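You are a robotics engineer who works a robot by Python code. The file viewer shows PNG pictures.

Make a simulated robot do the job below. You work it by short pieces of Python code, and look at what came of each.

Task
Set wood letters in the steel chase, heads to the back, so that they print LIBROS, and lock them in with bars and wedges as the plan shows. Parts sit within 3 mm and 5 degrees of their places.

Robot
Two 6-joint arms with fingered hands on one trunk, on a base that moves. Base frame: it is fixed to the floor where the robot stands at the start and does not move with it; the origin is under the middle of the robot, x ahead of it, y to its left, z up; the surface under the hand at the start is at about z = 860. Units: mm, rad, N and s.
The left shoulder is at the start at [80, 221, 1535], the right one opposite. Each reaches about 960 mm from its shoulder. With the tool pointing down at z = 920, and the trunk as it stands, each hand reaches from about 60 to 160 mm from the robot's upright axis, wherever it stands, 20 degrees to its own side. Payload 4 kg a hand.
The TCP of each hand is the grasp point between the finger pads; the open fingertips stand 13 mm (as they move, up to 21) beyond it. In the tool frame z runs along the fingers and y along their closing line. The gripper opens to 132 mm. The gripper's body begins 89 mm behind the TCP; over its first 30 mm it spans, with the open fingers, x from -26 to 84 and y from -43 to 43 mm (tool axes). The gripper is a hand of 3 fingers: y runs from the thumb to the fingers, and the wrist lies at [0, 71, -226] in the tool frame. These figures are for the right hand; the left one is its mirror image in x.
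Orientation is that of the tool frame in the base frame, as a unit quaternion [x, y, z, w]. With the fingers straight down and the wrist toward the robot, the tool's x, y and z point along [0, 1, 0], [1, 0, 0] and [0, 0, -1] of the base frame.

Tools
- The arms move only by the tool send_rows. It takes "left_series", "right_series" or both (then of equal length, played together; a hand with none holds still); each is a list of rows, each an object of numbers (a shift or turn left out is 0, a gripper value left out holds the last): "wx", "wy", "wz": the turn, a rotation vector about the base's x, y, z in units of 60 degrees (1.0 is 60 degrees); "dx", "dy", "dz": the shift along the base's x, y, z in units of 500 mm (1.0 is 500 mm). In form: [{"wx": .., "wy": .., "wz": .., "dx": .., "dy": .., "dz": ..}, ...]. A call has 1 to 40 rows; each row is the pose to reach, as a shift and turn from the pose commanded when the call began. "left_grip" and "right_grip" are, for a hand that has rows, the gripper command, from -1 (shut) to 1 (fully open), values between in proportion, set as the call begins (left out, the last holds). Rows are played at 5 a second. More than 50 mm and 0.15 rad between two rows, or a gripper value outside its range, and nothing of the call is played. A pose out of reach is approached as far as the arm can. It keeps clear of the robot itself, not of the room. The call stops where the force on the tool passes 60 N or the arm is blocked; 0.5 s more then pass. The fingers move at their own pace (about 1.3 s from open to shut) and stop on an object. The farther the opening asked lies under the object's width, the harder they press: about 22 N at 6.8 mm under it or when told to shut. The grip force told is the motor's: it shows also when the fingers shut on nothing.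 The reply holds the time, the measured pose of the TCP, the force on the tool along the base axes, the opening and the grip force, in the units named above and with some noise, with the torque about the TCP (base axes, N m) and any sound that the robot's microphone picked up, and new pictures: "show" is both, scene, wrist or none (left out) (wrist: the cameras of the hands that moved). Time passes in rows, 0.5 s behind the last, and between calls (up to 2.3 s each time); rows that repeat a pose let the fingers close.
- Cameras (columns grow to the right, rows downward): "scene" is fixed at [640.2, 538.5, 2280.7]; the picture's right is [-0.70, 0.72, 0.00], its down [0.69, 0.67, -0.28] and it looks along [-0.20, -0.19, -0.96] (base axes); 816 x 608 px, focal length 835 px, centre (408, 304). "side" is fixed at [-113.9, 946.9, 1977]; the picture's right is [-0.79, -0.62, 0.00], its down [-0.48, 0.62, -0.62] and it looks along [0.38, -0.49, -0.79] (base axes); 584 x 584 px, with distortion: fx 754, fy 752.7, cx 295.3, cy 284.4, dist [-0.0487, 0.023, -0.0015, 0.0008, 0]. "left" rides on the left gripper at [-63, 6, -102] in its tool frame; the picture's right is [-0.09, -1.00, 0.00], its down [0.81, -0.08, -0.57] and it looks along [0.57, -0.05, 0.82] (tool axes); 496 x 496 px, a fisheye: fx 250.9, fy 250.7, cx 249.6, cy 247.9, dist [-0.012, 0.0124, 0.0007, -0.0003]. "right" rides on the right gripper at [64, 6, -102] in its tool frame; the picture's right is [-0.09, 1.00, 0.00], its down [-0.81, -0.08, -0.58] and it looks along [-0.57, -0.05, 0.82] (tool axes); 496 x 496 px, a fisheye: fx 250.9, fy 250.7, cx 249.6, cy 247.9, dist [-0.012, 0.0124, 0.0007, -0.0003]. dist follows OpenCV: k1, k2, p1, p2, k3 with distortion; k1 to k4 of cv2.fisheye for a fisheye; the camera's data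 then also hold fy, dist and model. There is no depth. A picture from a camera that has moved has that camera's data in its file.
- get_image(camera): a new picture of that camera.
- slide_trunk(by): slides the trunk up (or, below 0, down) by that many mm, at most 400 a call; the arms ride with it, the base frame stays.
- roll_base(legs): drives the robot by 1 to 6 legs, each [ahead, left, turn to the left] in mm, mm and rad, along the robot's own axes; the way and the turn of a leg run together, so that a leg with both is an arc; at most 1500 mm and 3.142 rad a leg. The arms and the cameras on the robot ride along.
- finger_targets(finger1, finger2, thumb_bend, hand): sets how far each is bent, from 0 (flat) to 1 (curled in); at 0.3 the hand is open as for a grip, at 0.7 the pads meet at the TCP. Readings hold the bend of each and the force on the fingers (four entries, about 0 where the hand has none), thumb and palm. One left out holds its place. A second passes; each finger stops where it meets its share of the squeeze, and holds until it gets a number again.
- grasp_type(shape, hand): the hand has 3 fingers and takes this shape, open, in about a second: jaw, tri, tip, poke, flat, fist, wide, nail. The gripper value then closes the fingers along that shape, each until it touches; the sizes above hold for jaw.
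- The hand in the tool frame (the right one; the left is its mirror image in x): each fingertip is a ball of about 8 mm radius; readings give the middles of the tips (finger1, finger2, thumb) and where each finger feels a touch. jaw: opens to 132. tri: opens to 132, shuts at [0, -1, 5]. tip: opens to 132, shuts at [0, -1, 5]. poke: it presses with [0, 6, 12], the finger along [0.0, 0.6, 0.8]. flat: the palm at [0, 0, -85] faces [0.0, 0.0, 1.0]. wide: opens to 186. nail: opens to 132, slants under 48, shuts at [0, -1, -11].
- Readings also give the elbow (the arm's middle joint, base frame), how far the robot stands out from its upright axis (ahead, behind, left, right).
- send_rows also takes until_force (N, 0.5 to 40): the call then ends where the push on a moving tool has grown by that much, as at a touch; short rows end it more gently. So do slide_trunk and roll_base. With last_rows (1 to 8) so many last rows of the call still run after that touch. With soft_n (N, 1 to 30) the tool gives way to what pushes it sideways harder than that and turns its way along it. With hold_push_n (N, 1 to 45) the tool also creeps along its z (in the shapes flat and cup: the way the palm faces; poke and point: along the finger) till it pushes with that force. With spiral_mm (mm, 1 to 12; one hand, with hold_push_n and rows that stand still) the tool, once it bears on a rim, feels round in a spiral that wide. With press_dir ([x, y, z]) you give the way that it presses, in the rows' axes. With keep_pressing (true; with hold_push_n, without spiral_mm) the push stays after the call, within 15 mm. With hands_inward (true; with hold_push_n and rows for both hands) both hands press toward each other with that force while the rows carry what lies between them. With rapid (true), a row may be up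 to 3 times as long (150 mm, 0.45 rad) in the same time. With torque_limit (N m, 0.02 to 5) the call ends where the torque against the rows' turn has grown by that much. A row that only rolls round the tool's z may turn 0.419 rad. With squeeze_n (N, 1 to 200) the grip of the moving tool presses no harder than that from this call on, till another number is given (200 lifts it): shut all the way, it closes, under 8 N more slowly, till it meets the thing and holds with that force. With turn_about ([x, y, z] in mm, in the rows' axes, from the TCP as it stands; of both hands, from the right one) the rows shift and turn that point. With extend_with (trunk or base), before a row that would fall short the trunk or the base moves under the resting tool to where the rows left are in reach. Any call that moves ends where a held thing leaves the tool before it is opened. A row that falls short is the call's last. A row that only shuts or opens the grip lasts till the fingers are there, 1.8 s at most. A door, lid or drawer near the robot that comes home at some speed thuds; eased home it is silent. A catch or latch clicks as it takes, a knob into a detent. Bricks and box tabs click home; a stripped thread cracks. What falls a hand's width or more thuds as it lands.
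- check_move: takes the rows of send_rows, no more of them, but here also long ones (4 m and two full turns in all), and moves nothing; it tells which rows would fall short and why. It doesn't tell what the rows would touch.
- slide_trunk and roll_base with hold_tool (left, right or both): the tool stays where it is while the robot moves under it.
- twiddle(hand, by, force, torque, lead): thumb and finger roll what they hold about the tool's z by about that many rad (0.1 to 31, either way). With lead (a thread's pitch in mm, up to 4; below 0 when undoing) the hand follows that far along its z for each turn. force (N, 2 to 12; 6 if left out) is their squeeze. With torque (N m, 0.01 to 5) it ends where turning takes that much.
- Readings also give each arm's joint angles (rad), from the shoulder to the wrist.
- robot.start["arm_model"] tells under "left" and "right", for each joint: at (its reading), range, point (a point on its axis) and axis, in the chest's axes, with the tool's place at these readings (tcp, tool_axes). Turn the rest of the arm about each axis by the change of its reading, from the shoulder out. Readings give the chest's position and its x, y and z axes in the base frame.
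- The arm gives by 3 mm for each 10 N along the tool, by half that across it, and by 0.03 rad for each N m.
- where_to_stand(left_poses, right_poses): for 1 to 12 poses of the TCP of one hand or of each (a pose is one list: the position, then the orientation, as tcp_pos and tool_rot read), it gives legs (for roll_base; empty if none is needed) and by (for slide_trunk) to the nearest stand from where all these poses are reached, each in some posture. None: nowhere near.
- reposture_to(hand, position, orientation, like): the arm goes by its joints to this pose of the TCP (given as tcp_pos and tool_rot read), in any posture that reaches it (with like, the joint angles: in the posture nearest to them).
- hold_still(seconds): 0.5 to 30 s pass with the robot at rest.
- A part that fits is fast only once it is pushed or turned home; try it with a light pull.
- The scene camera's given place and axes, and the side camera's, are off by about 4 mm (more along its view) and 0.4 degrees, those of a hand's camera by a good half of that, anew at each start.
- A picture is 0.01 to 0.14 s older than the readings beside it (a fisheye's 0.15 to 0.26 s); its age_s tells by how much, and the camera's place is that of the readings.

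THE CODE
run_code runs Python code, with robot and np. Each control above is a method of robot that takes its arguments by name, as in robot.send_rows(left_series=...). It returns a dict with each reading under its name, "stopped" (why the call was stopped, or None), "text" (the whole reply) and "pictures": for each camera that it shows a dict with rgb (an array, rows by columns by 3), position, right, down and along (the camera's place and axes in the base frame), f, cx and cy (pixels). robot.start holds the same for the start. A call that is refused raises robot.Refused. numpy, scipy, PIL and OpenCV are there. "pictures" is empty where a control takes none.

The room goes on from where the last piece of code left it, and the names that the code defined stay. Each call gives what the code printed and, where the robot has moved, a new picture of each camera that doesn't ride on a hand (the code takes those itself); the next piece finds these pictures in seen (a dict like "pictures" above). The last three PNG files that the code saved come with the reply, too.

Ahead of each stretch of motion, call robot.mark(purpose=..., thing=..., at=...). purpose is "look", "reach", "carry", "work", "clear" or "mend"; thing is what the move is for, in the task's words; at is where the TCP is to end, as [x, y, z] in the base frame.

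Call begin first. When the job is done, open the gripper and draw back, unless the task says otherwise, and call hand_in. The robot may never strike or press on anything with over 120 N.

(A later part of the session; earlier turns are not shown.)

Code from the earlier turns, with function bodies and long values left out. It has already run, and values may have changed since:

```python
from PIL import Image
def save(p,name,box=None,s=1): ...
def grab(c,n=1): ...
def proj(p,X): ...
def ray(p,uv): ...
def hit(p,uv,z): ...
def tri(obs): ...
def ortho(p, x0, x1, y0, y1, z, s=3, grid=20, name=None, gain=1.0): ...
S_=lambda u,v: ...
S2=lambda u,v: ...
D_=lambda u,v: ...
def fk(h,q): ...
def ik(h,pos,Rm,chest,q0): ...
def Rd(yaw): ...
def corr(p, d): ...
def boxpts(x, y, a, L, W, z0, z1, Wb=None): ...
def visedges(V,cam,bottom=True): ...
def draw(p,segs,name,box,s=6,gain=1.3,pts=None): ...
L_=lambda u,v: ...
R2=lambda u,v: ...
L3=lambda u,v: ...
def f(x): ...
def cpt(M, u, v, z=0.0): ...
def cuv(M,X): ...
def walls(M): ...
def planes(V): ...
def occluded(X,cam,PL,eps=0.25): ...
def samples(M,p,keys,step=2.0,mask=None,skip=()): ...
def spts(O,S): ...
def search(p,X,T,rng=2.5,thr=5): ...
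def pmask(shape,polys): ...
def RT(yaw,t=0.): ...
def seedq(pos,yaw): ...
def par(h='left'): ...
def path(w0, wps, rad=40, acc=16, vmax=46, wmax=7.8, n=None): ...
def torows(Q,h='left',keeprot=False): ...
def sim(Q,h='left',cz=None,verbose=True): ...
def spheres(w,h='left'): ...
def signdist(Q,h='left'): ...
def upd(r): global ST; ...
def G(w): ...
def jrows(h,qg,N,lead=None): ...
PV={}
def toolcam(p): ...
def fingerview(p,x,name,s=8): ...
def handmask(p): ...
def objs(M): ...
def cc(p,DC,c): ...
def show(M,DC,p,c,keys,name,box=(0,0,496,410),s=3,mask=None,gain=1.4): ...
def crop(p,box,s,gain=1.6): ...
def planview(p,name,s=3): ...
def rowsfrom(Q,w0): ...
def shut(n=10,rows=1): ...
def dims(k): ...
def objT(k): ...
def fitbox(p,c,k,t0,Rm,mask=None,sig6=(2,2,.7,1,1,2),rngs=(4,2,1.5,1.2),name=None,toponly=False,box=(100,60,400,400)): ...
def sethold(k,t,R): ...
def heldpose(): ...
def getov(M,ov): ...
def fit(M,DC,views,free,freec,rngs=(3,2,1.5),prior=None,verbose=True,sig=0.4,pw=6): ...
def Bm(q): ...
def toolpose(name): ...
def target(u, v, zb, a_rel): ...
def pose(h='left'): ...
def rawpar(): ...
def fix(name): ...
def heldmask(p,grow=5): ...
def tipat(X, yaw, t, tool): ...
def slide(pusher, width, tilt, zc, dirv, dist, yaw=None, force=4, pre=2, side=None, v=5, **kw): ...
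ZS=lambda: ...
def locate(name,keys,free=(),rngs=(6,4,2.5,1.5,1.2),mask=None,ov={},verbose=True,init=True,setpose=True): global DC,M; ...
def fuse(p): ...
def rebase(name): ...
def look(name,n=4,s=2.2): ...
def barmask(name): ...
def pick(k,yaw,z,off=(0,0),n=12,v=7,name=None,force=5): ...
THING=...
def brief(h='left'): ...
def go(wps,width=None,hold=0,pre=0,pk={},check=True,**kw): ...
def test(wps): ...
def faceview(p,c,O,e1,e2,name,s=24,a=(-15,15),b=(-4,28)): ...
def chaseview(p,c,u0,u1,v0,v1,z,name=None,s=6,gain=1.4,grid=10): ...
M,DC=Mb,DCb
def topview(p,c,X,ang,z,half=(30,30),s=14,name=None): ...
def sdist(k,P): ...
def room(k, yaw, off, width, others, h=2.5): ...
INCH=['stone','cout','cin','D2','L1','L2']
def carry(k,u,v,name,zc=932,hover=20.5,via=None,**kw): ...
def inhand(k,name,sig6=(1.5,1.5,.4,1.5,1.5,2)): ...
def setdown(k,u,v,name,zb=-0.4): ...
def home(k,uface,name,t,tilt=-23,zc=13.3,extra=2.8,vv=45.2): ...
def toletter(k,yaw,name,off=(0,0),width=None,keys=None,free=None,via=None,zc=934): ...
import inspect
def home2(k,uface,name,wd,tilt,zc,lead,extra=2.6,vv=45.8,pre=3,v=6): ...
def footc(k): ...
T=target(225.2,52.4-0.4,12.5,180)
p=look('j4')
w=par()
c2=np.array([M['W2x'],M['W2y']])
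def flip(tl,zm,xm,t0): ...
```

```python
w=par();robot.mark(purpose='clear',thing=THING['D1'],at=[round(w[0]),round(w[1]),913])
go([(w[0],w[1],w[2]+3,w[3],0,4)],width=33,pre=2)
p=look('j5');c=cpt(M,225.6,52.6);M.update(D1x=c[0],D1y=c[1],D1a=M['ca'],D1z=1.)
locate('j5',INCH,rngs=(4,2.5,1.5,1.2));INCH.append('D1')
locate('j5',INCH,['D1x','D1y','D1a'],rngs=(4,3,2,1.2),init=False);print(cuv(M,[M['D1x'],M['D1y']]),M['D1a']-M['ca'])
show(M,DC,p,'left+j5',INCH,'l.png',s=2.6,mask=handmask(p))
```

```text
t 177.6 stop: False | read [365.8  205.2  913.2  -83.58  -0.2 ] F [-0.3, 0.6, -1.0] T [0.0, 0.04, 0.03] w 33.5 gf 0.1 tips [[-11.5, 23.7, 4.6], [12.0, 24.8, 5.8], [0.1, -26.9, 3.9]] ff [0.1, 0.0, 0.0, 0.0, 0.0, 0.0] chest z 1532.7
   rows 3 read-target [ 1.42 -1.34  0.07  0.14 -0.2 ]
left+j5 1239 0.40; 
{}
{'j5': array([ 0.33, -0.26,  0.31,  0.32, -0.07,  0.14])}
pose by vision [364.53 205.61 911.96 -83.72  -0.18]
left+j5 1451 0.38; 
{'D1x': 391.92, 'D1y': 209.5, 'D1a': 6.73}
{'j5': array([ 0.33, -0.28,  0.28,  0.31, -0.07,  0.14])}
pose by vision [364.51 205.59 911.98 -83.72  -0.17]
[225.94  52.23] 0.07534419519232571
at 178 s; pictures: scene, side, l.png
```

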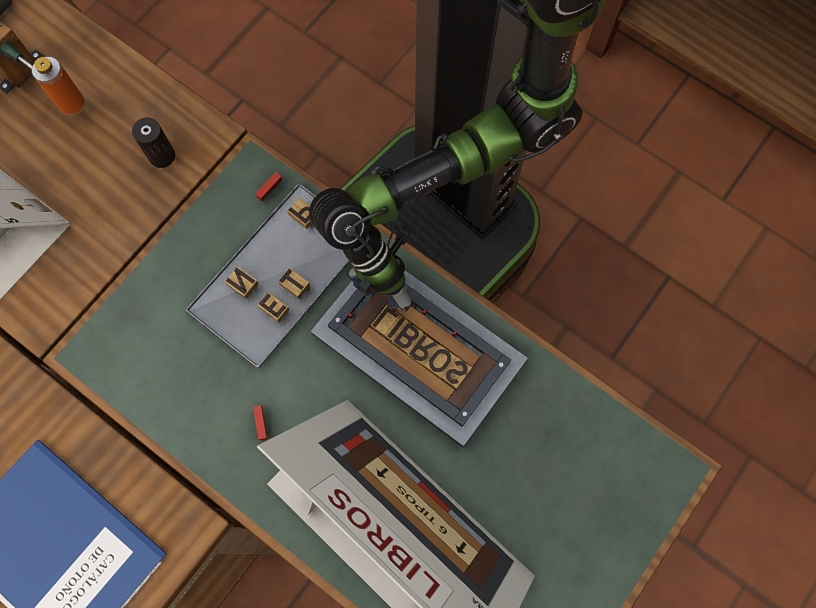

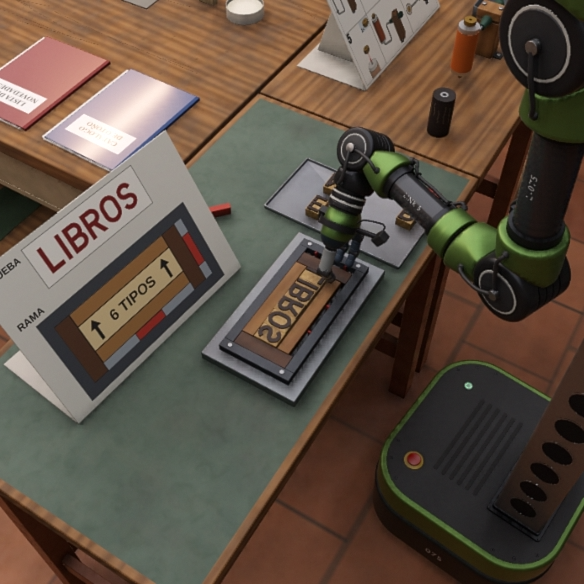

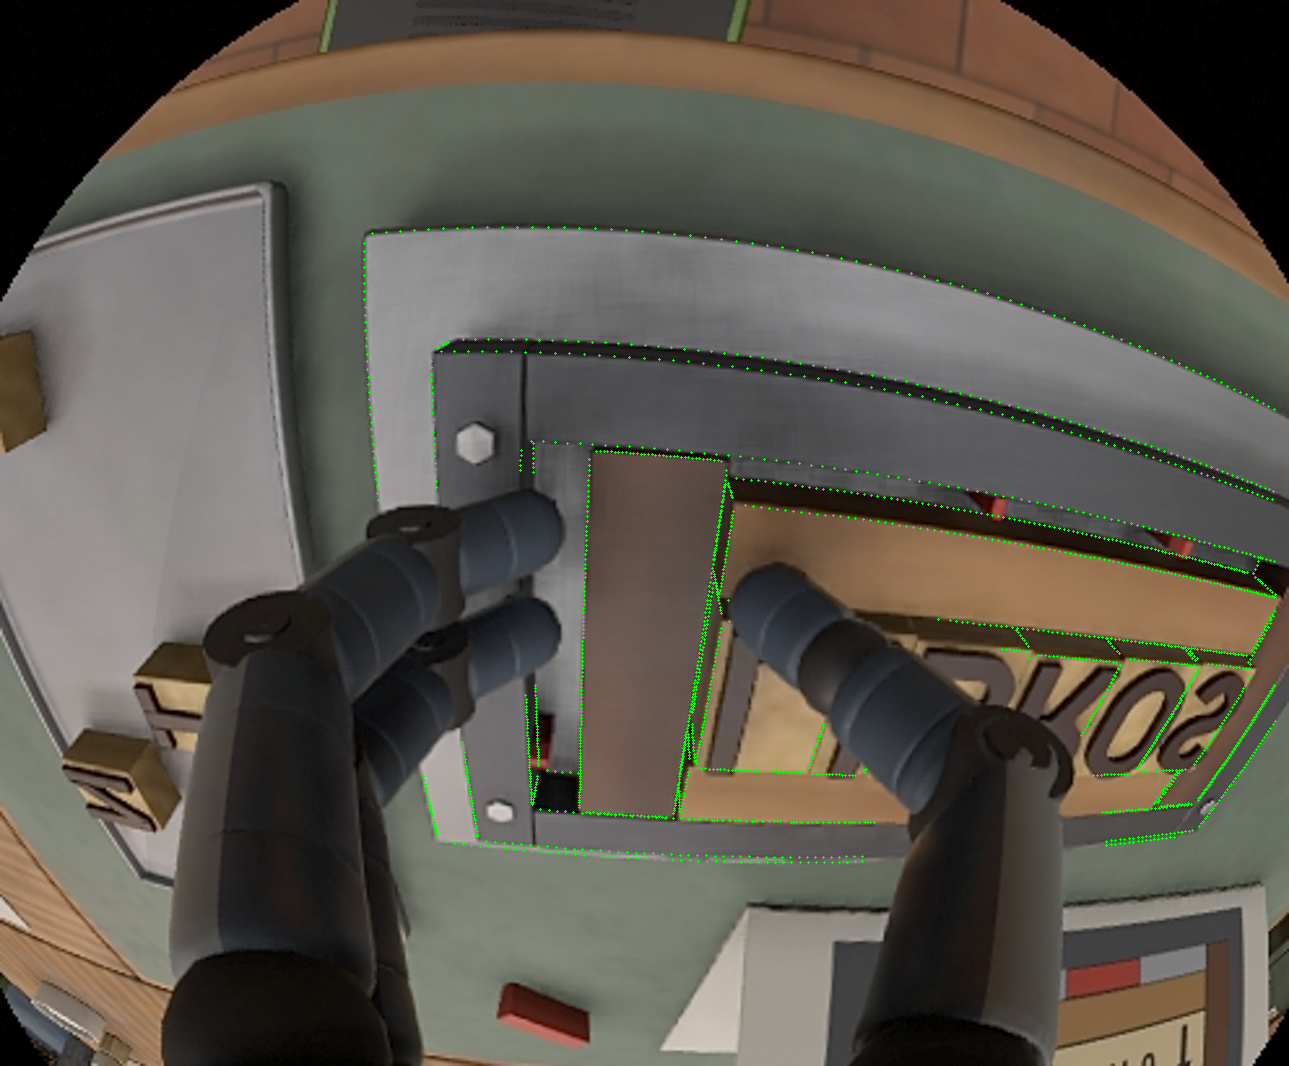

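```python
w=par();THING['W2']='wedge (right)'
wp=flip(33,938,390,25);Q=path(w,wp);print(len(Q),min((q[2]-(25*np.sin(np.radians(q[4]))+15*np.cos(np.radians(q[4])))) for q in Q[1:-4]))
robot.mark(purpose='reach',thing=THING['W2'],at=[round(c2[0]),round(c2[1]),882])
go(wp,width=26)
p=look('k1')
locate('k1',['W2','P'],['W2x','W2y','W2a'],rngs=(9,6,4,2.5,1.5,1.2))
show(M,DC,p,'left+k1',['W2','P'],'l.png',s=2.6,mask=handmask(p))
```

```text
31 911.5434093881593
t 184.2 stop: False | read [353.1  -96.   905.7   93.67   0.13] F [0.0, -0.7, 0.3] T [0.03, -0.02, -0.01] w 27.1 gf 0.0 tips [[-12.5, 21.8, 4.6], [12.3, 21.4, 4.6], [-0.1, -22.1, 3.7]] ff [0.1, 0.0, 0.0, 0.1, 0.0, 0.0] chest z 1533.3
   rows 31 read-target [ 0.29  1.13 -0.3  -0.33  0.13]
left+k1 228 0.27; 
{'W2x': 353.17, 'W2y': -95.96, 'W2a': 4.72}
{'k1': array([-0.61,  0.69,  0.2 , -0.02, -0.02,  0.01])}
pose by vision [352.8  -96.63 906.18  93.72   0.13]
at 184 s; pictures: scene, side, l.png
```

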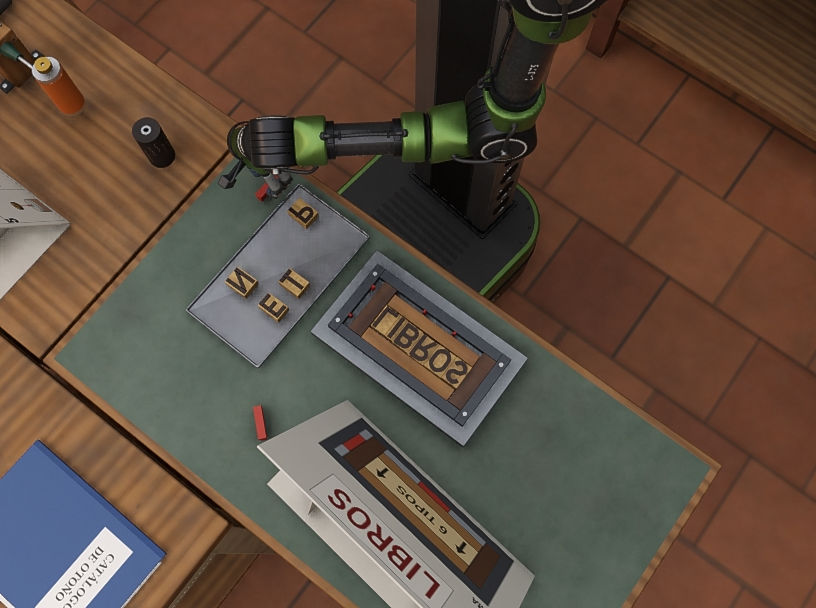

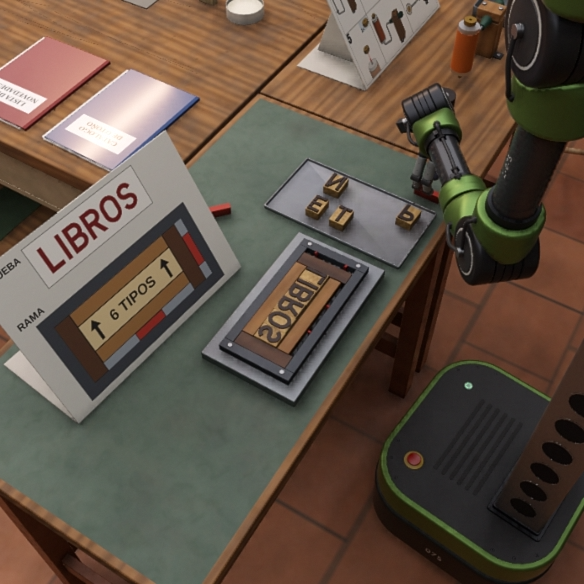

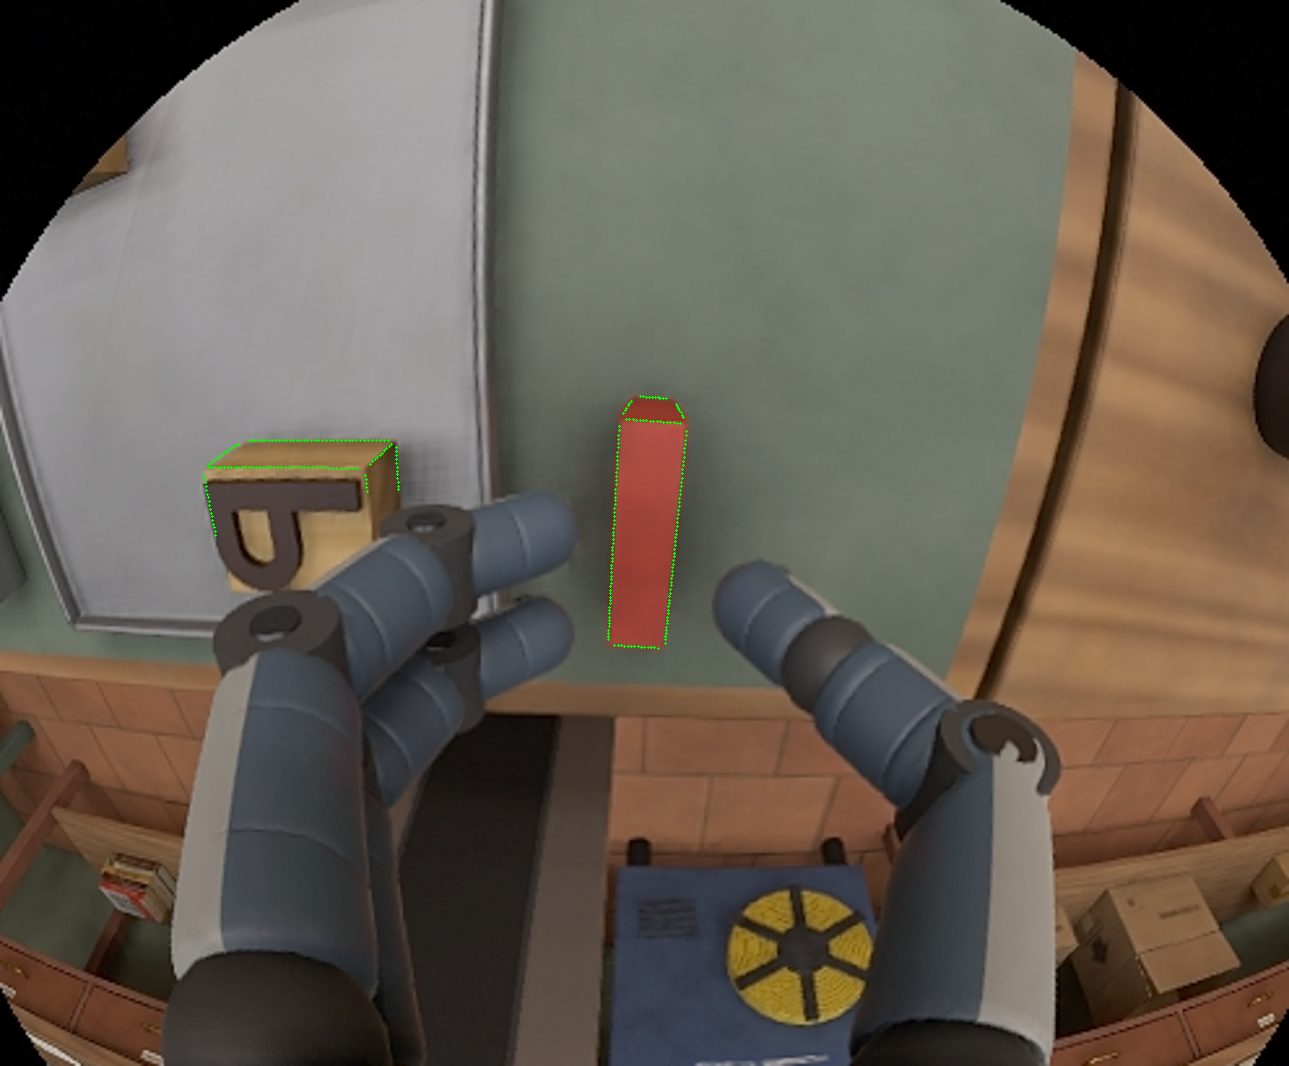

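```python
pick('W2',M['W2a']+90,882.2,off=(0,-0.2),n=11,name='k2',v=7)
sethold('W2',*objT('W2'))
locate('k2',['P'],rngs=(4,2.5,1.5,1.2))
t,R=inhand('W2','k2')
im=Image.fromarray(PV['k2']['rgb']).crop((190,110,310,290)).resize((720,1080),Image.BICUBIC);im.save('a.png')
```

```text
t 185.6 stop: False | read [354.1  -96.3  883.    94.81   0.22] F [-0.5, 0.5, -0.1] T [-0.03, -0.02, 0.0] w 27.1 gf 0.0 tips [[-12.5, 21.8, 4.6], [12.3, 21.4, 4.6], [-0.1, -22.1, 3.7]] ff [0.0, 0.0, 0.0, 0.1, 0.0, 0.0] chest z 1533.3
   rows 4 read-target [ 0.92 -0.14  0.8   0.09  0.22]
t 186.9 stop: False | read [354.   -96.2  882.9   94.81   0.22] F [0.0, 0.3, 1.3] T [0.0, 0.0, -0.01] w 12.1 gf 10.6 tips [[-11.9, 11.8, 4.7], [12.6, 11.9, 5.3], [0.5, -14.0, 3.1]] ff [4.5, 4.8, 0.0, 0.0, 9.4, 0.0] chest z 1533.3
   ['left_mean force: [0.02, 0.26, 0.01]', 'left_touch: [[-12.3, 5.5, 3.2], [10.8, 5.7, 4.1], [0.2, -7.8, 2.4]]']
in hand [-0.    0.2   1.18] axis yaw in tool 180.00 up [0.0, 0.0, -1.0]
left+k2 100 0.30; 
{}
{'k2': array([-0.65,  0.62, -0.16, -0.01, -0.03,  0.02])}
pose by vision [353.62 -96.05 883.23  94.79   0.22]
fitbox W2 n 115 med 0.15 d [-0.74 -1.17  0.25  0.69  0.33  0.53]
in hand [ 0.74 -0.97  0.94] axis yaw in tool 179.47 up [-0.006, -0.012, -1.0]
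W2 top uv [525.93 126.43] foot uv [525.6  126.51] foot z -19.0 yaw -1.33
at 187 s; pictures: scene, side, l.png, a.png
```

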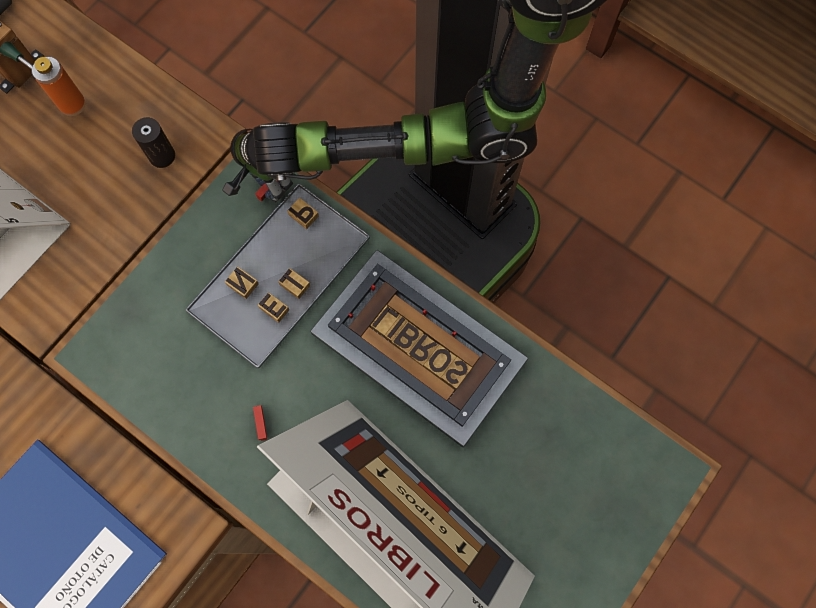

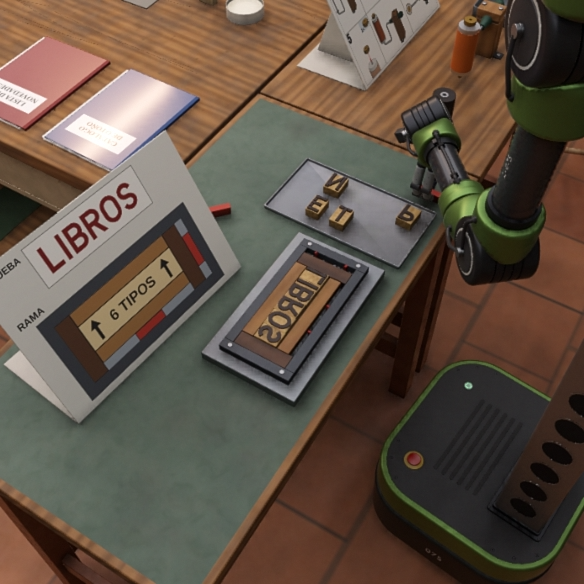

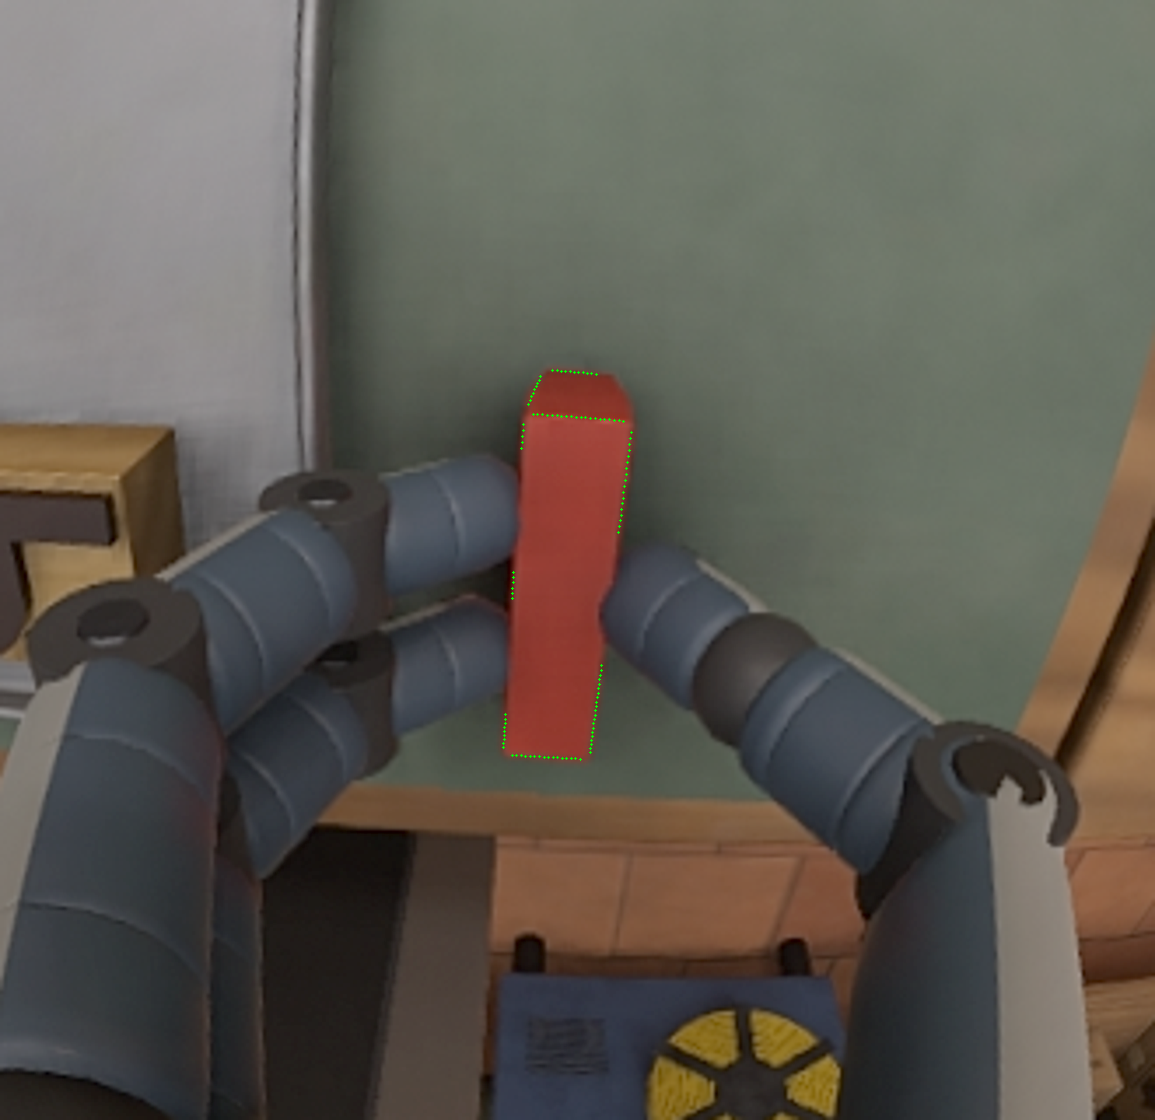

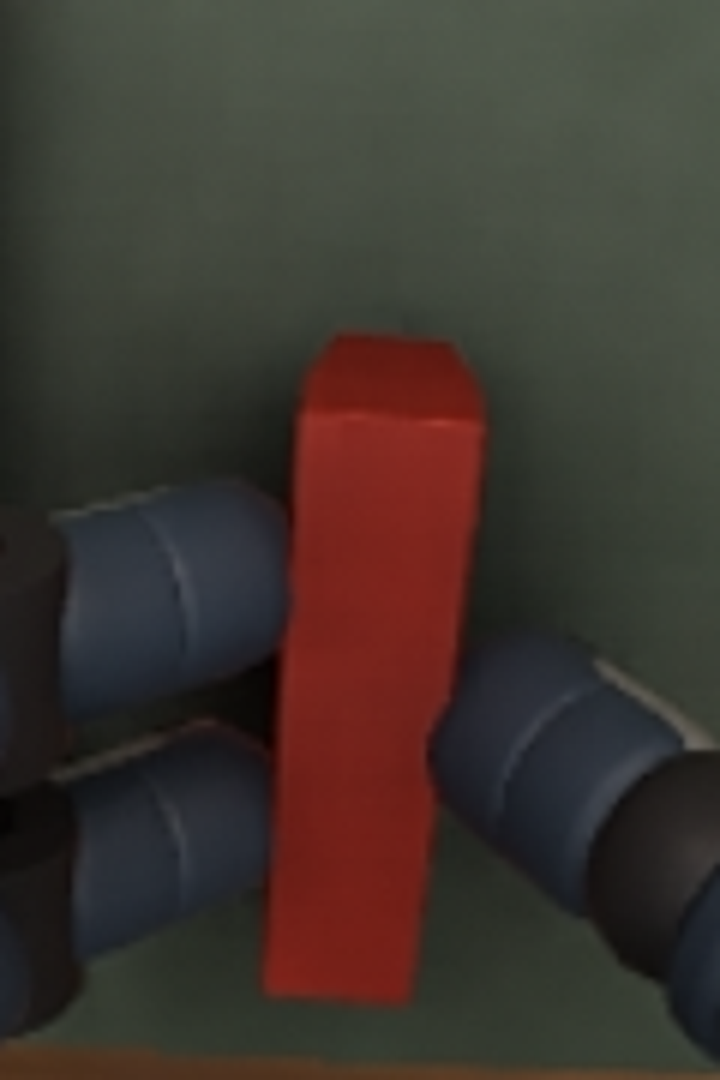

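```python
M['WB']=9.8
t,R=inhand('W2','k2')
T=target(245.45,52.6,20,0);w=par();print(T)
robot.mark(purpose='carry',thing=THING['W2'],at=[round(T[0]),round(T[1]),911])
go([(w[0],w[1],926,w[3],0,22,12),(T[0],T[1]-5,934,T[3],0,46,10),(*T,10)])
p=look('k3');M['W2x'],M['W2y']=5000.,5000.
locate('k3',INCH,mask=heldmask(p))
t,R=inhand('W2','k3');footc('W2')
show(M,DC,p,'left+k3',INCH,'a.png',s=2.6,mask=handmask(p)|heldmask(p))
```

```text
fitbox W2 n 119 med 0.14 d [ 0.06 -0.01  0.14 -0.2  -0.04 -0.04]
in hand [ 0.68 -0.97  0.79] axis yaw in tool 179.51 up [-0.005, -0.009, -1.0]
W2 top uv [525.94 126.37] foot uv [525.68 126.44] foot z -18.9 yaw -1.38
[394.39 191.12 922.07  96.16   0.  ]
t 189.9 stop: False | read [395.   191.7  922.3   96.31  -0.25] F [0.5, 0.1, -0.1] T [0.02, -0.01, -0.01] w 12.2 gf 10.9 tips [[-11.9, 11.8, 4.7], [12.6, 11.9, 5.3], [0.5, -14.0, 3.1]] ff [4.4, 4.8, 0.0, 0.0, 9.3, 0.0] chest z 1533.9
   ['left_touch: [[-12.3, 5.9, 3.6], [11.9, 5.8, 5.4], [0.4, -8.1, 3.2]]']
   rows 12 read-target [ 0.61  0.58  0.23  0.15 -0.25]
left+k3 1049 0.31; 
{}
{'k3': array([ 0.16, -0.63,  0.43, -0.01,  0.08,  0.07])}
pose by vision [395.4  191.34 921.19  96.32  -0.31]
fitbox W2 n 113 med 0.17 d [ 0.1   0.32  0.13 -0.19  0.12  0.02]
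in hand [ 0.59 -0.65  0.66] axis yaw in tool 179.49 up [-0.007, -0.005, -1.0]
W2 top uv [245.03  51.47] foot uv [245.04  51.52] foot z 19.3 yaw 0.17
  end [([250.0, 79.4], 19.3), ([240.2, 79.4], 19.3)]
  end [([249.9, 23.6], 19.2), ([240.1, 23.7], 19.2)]
at 190 s; pictures: scene, side, l.png, a.png
```

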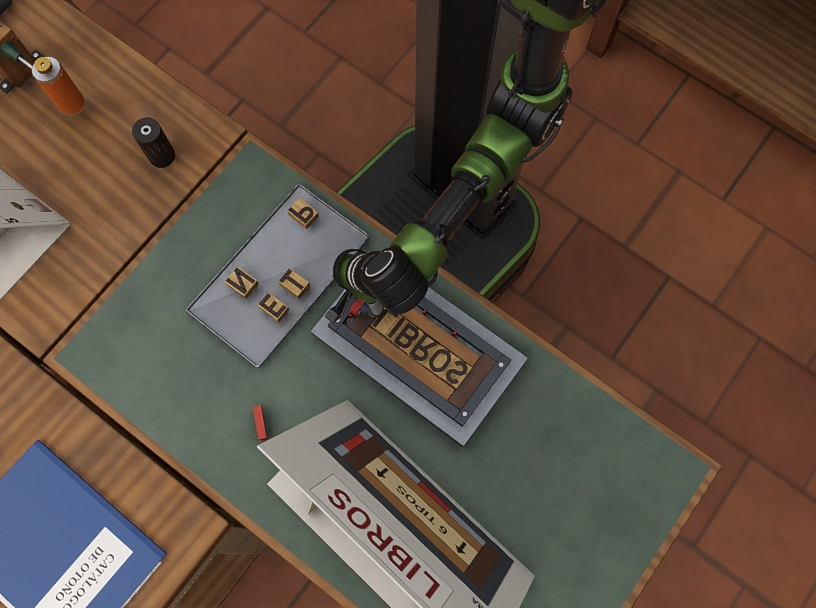

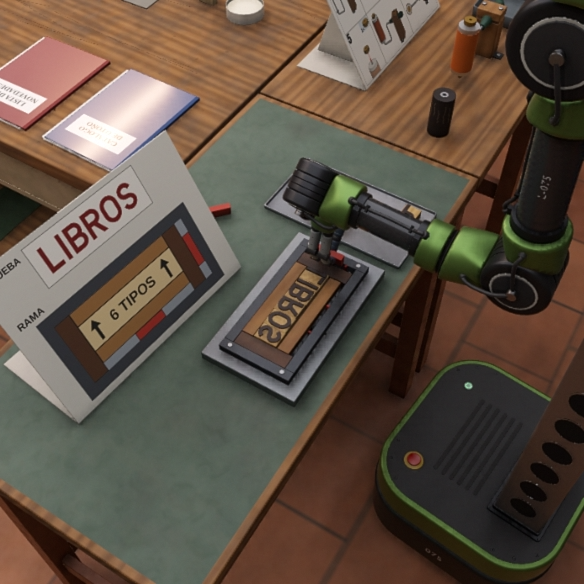

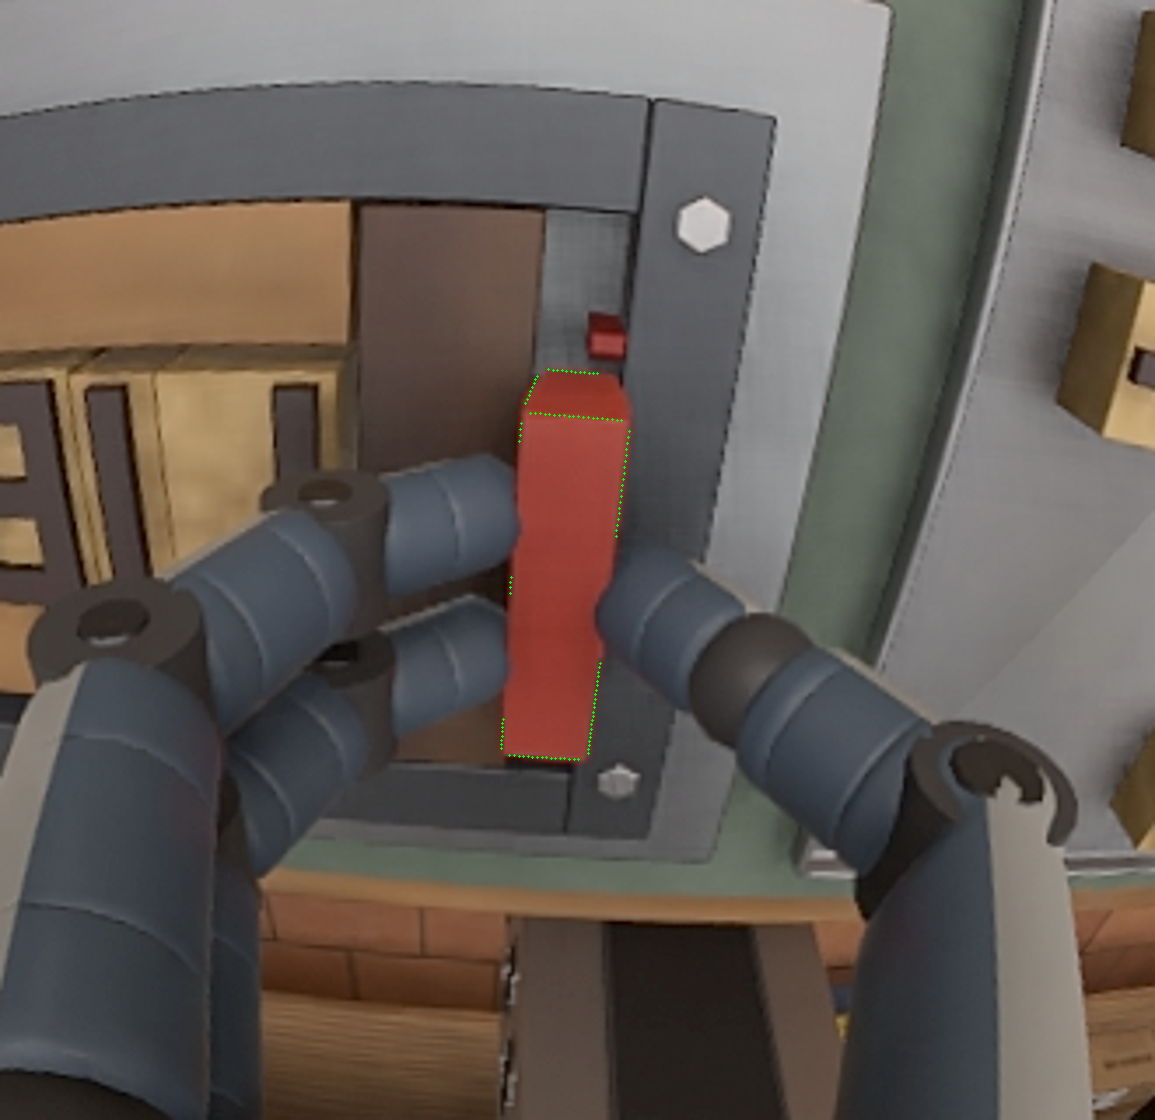

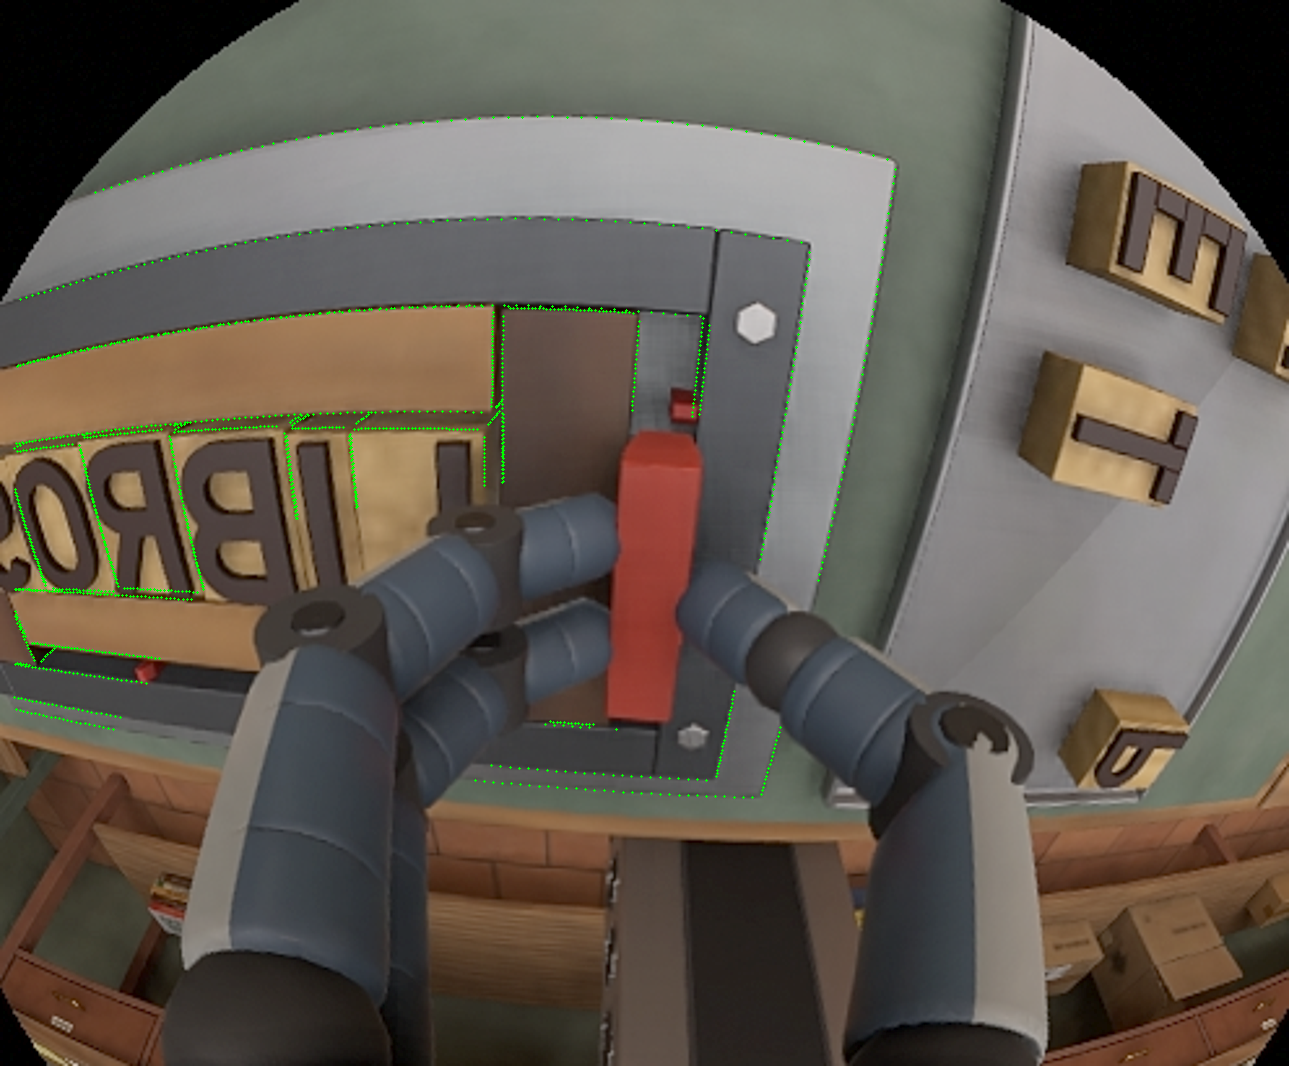

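```python
T1=target(245.45,52.6,13.2,0);T2=target(243.5,52.6,9.4,0);w=par();print(T1,T2)
robot.mark(purpose='carry',thing=THING['W2'],at=T2[:3].round().tolist())
r=go([(T1[0],T1[1],w[2]-1.5,T1[3],0,2.5,0.7),(*T1,2.2,1),(*T2,2)],until_force=4)
p=look('k4');locate('k4',[k for k in INCH if k!='D1'],mask=heldmask(p),rngs=(4,2.5,1.5,1.2));t,R=inhand('W2','k4');footc('W2')
locate('k4',INCH,['D1x','D1y','D1a'],mask=heldmask(p),rngs=(4,3,2,1.2),init=False);print(cuv(M,[M['D1x'],M['D1y']]),M['D1a']-M['ca'])
```

```text
[394.33 190.78 915.14  96.15   0.  ] [394.1  192.72 911.34  96.15   0.  ]
t 191.4 stop: False | read [393.4  193.5  911.6   96.31   0.24] F [-0.1, 0.3, 0.4] T [0.03, -0.05, -0.01] w 12.5 gf 10.9 tips [[-11.9, 11.8, 4.7], [12.6, 11.9, 5.3], [0.5, -14.0, 3.1]] ff [4.4, 4.9, 0.1, 0.0, 9.9, 0.1] chest z 1533.9
   ['left_touch: [[-12.1, 6.0, 3.8], [11.1, 6.4, 5.2], [-0.5, -8.2, 2.9]]']
   rows 5 read-target [-0.7   0.78  0.26  0.16  0.24]
left+k4 919 0.34; 
{}
{'k4': array([ 0.55,  0.83, -1.23, -0.01,  0.12,  0.04])}
pose by vision [393.76 192.08 912.6   96.34   0.15]
fitbox W2 n 118 med 0.19 d [ 0.23  0.14  0.19 -0.42  1.33  0.65]
in hand [ 0.36 -0.51  0.47] axis yaw in tool 178.84 up [-0.03, 0.002, -1.0]
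W2 top uv [243.96  52.79] foot uv [243.95  53.49] foot z 10.9 yaw 0.84
  end [([249.3, 81.3], 11.8), ([239.5, 81.4], 11.8)]
  end [([248.4, 25.6], 9.9), ([238.6, 25.7], 10.0)]
left+k4 1007 0.33; 
{'D1x': 391.88, 'D1y': 209.61, 'D1a': 7.34}
{'k4': array([ 0.55,  0.81, -1.21, -0.02,  0.13,  0.04])}
pose by vision [393.76 192.08 912.58  96.34   0.15]
[225.82  52.26] 0.6886435988020736
at 191 s; pictures: scene, side, l.png
```

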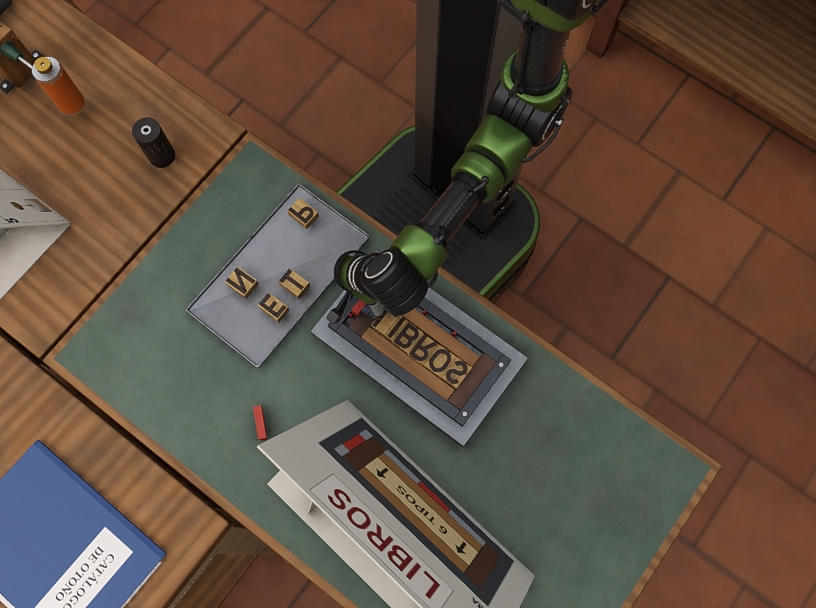

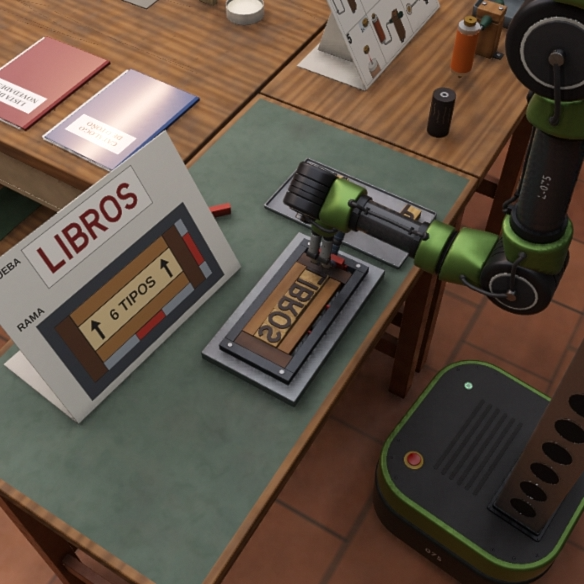

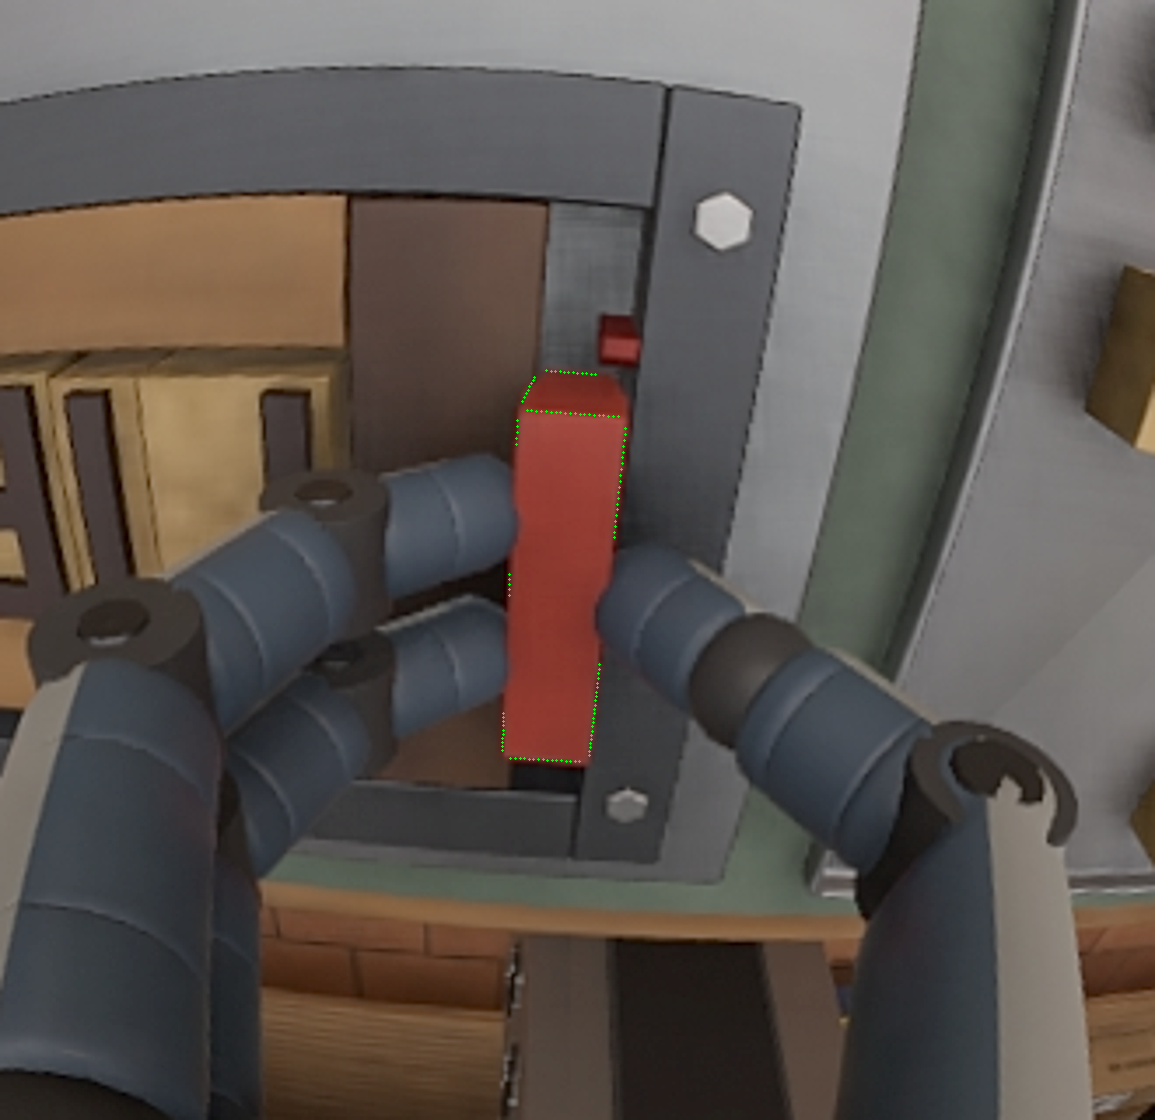

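```python
a=chaseview(PV['k3'],'left+k3',195,265,-8,115,15.6,'a.png',s=8,gain=1.8)
b=chaseview(PV['k4'],'left+k4',195,265,-8,115,15.6,'b.png',s=8,gain=1.8)
Image.fromarray(np.hstack([np.array(Image.open('a.png')),np.array(Image.open('b.png'))])).save('a.png')
import os;os.remove('b.png')
```

```text
at 191 s; pictures: a.png
```

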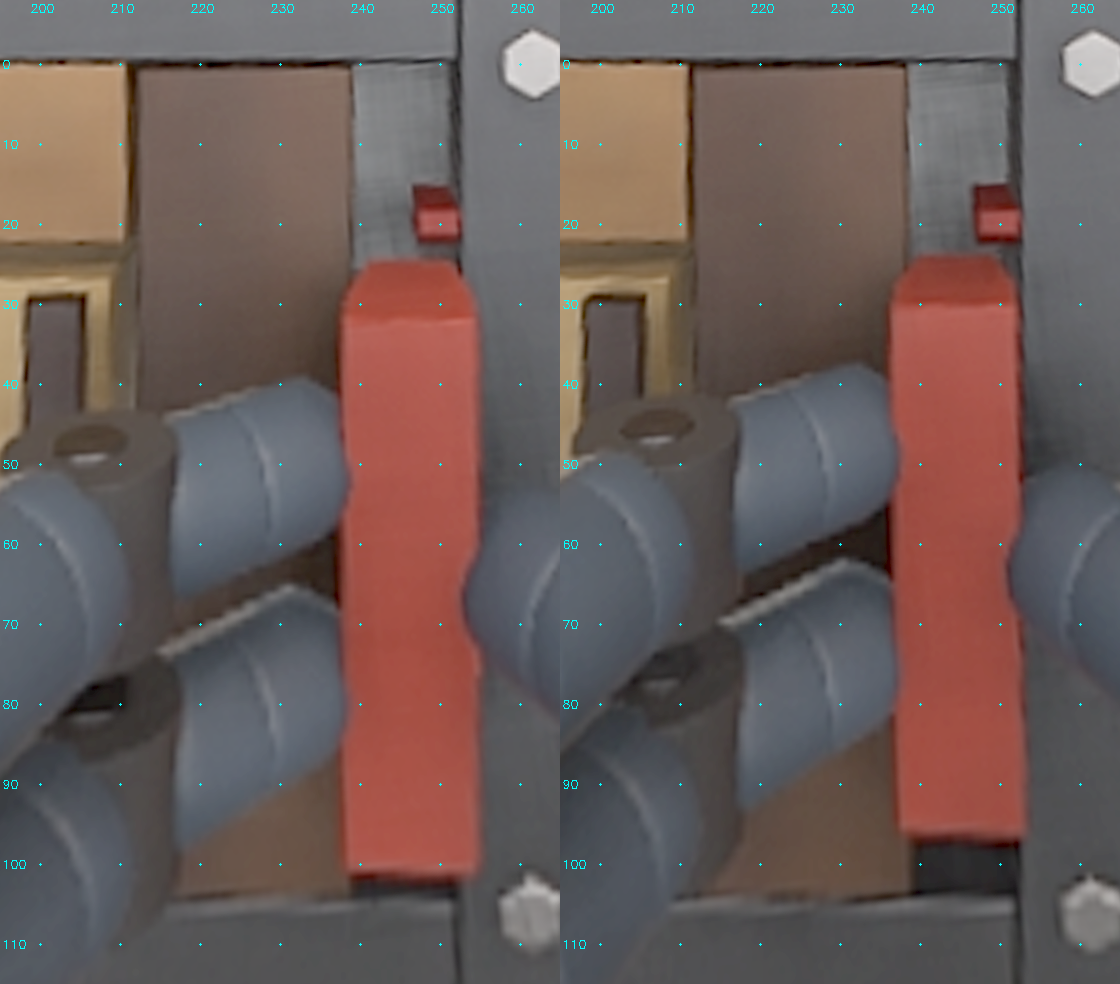

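```python
w=par();wd=22;yaw=M['ca']+90;toolF=np.array([0,wd/2+8.0,5.2])
H1=tipat(cpt(M,245.2,52.8,ZS()+21.1+8.4+9),yaw,0,toolF);print(w,H1)
robot.mark(purpose='work',thing=THING['W2'],at=(H1[:3]-[0,0,10]).round().tolist())
r=go([(w[0],w[1],H1[2]+2,w[3],0,10,5),(*H1,12)],width=wd,pre=3)
p=look('k5');c=cpt(M,245.2,53);M.update(W2x=c[0],W2y=c[1],W2a=M['ca'],W2z=1.,W2h=1.0)
locate('k5',[k for k in INCH if k!='D1'],rngs=(4,2.5,1.5,1.2))
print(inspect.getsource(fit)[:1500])
show(M,DC,p,'left+k5',INCH+['W2'],'l.png',s=2.6,mask=handmask(p))
```

```text
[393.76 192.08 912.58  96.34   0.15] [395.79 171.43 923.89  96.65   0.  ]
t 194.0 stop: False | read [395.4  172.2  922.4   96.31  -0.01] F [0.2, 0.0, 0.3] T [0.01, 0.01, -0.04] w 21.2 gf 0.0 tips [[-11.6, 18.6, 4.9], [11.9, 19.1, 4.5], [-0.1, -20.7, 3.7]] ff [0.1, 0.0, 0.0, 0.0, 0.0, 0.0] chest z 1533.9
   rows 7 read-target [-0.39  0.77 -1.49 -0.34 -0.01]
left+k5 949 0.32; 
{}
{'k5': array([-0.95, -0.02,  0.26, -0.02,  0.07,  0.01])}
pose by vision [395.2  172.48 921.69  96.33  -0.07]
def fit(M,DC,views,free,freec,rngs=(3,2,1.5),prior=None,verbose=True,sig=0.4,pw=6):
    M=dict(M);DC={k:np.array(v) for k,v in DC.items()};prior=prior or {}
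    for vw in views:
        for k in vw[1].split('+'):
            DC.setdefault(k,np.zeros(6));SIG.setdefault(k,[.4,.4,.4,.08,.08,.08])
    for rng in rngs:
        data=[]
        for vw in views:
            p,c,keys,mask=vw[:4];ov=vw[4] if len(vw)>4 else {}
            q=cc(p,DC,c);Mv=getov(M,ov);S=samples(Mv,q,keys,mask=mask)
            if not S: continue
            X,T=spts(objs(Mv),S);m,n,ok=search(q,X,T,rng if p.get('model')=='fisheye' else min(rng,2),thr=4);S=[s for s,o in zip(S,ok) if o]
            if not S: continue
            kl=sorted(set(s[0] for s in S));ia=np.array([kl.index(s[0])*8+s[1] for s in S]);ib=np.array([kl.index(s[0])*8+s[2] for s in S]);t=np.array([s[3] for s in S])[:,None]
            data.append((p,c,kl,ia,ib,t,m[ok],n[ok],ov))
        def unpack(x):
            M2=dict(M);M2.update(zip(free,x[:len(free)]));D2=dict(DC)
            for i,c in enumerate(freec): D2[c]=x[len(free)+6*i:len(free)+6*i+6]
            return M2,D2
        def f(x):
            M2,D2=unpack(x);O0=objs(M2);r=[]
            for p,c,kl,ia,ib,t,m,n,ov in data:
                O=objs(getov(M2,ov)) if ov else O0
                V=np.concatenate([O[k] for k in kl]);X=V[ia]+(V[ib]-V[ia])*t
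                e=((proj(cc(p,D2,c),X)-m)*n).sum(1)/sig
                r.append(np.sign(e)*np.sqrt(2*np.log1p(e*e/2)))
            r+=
at 194 s; pictures: scene, side, l.png
```

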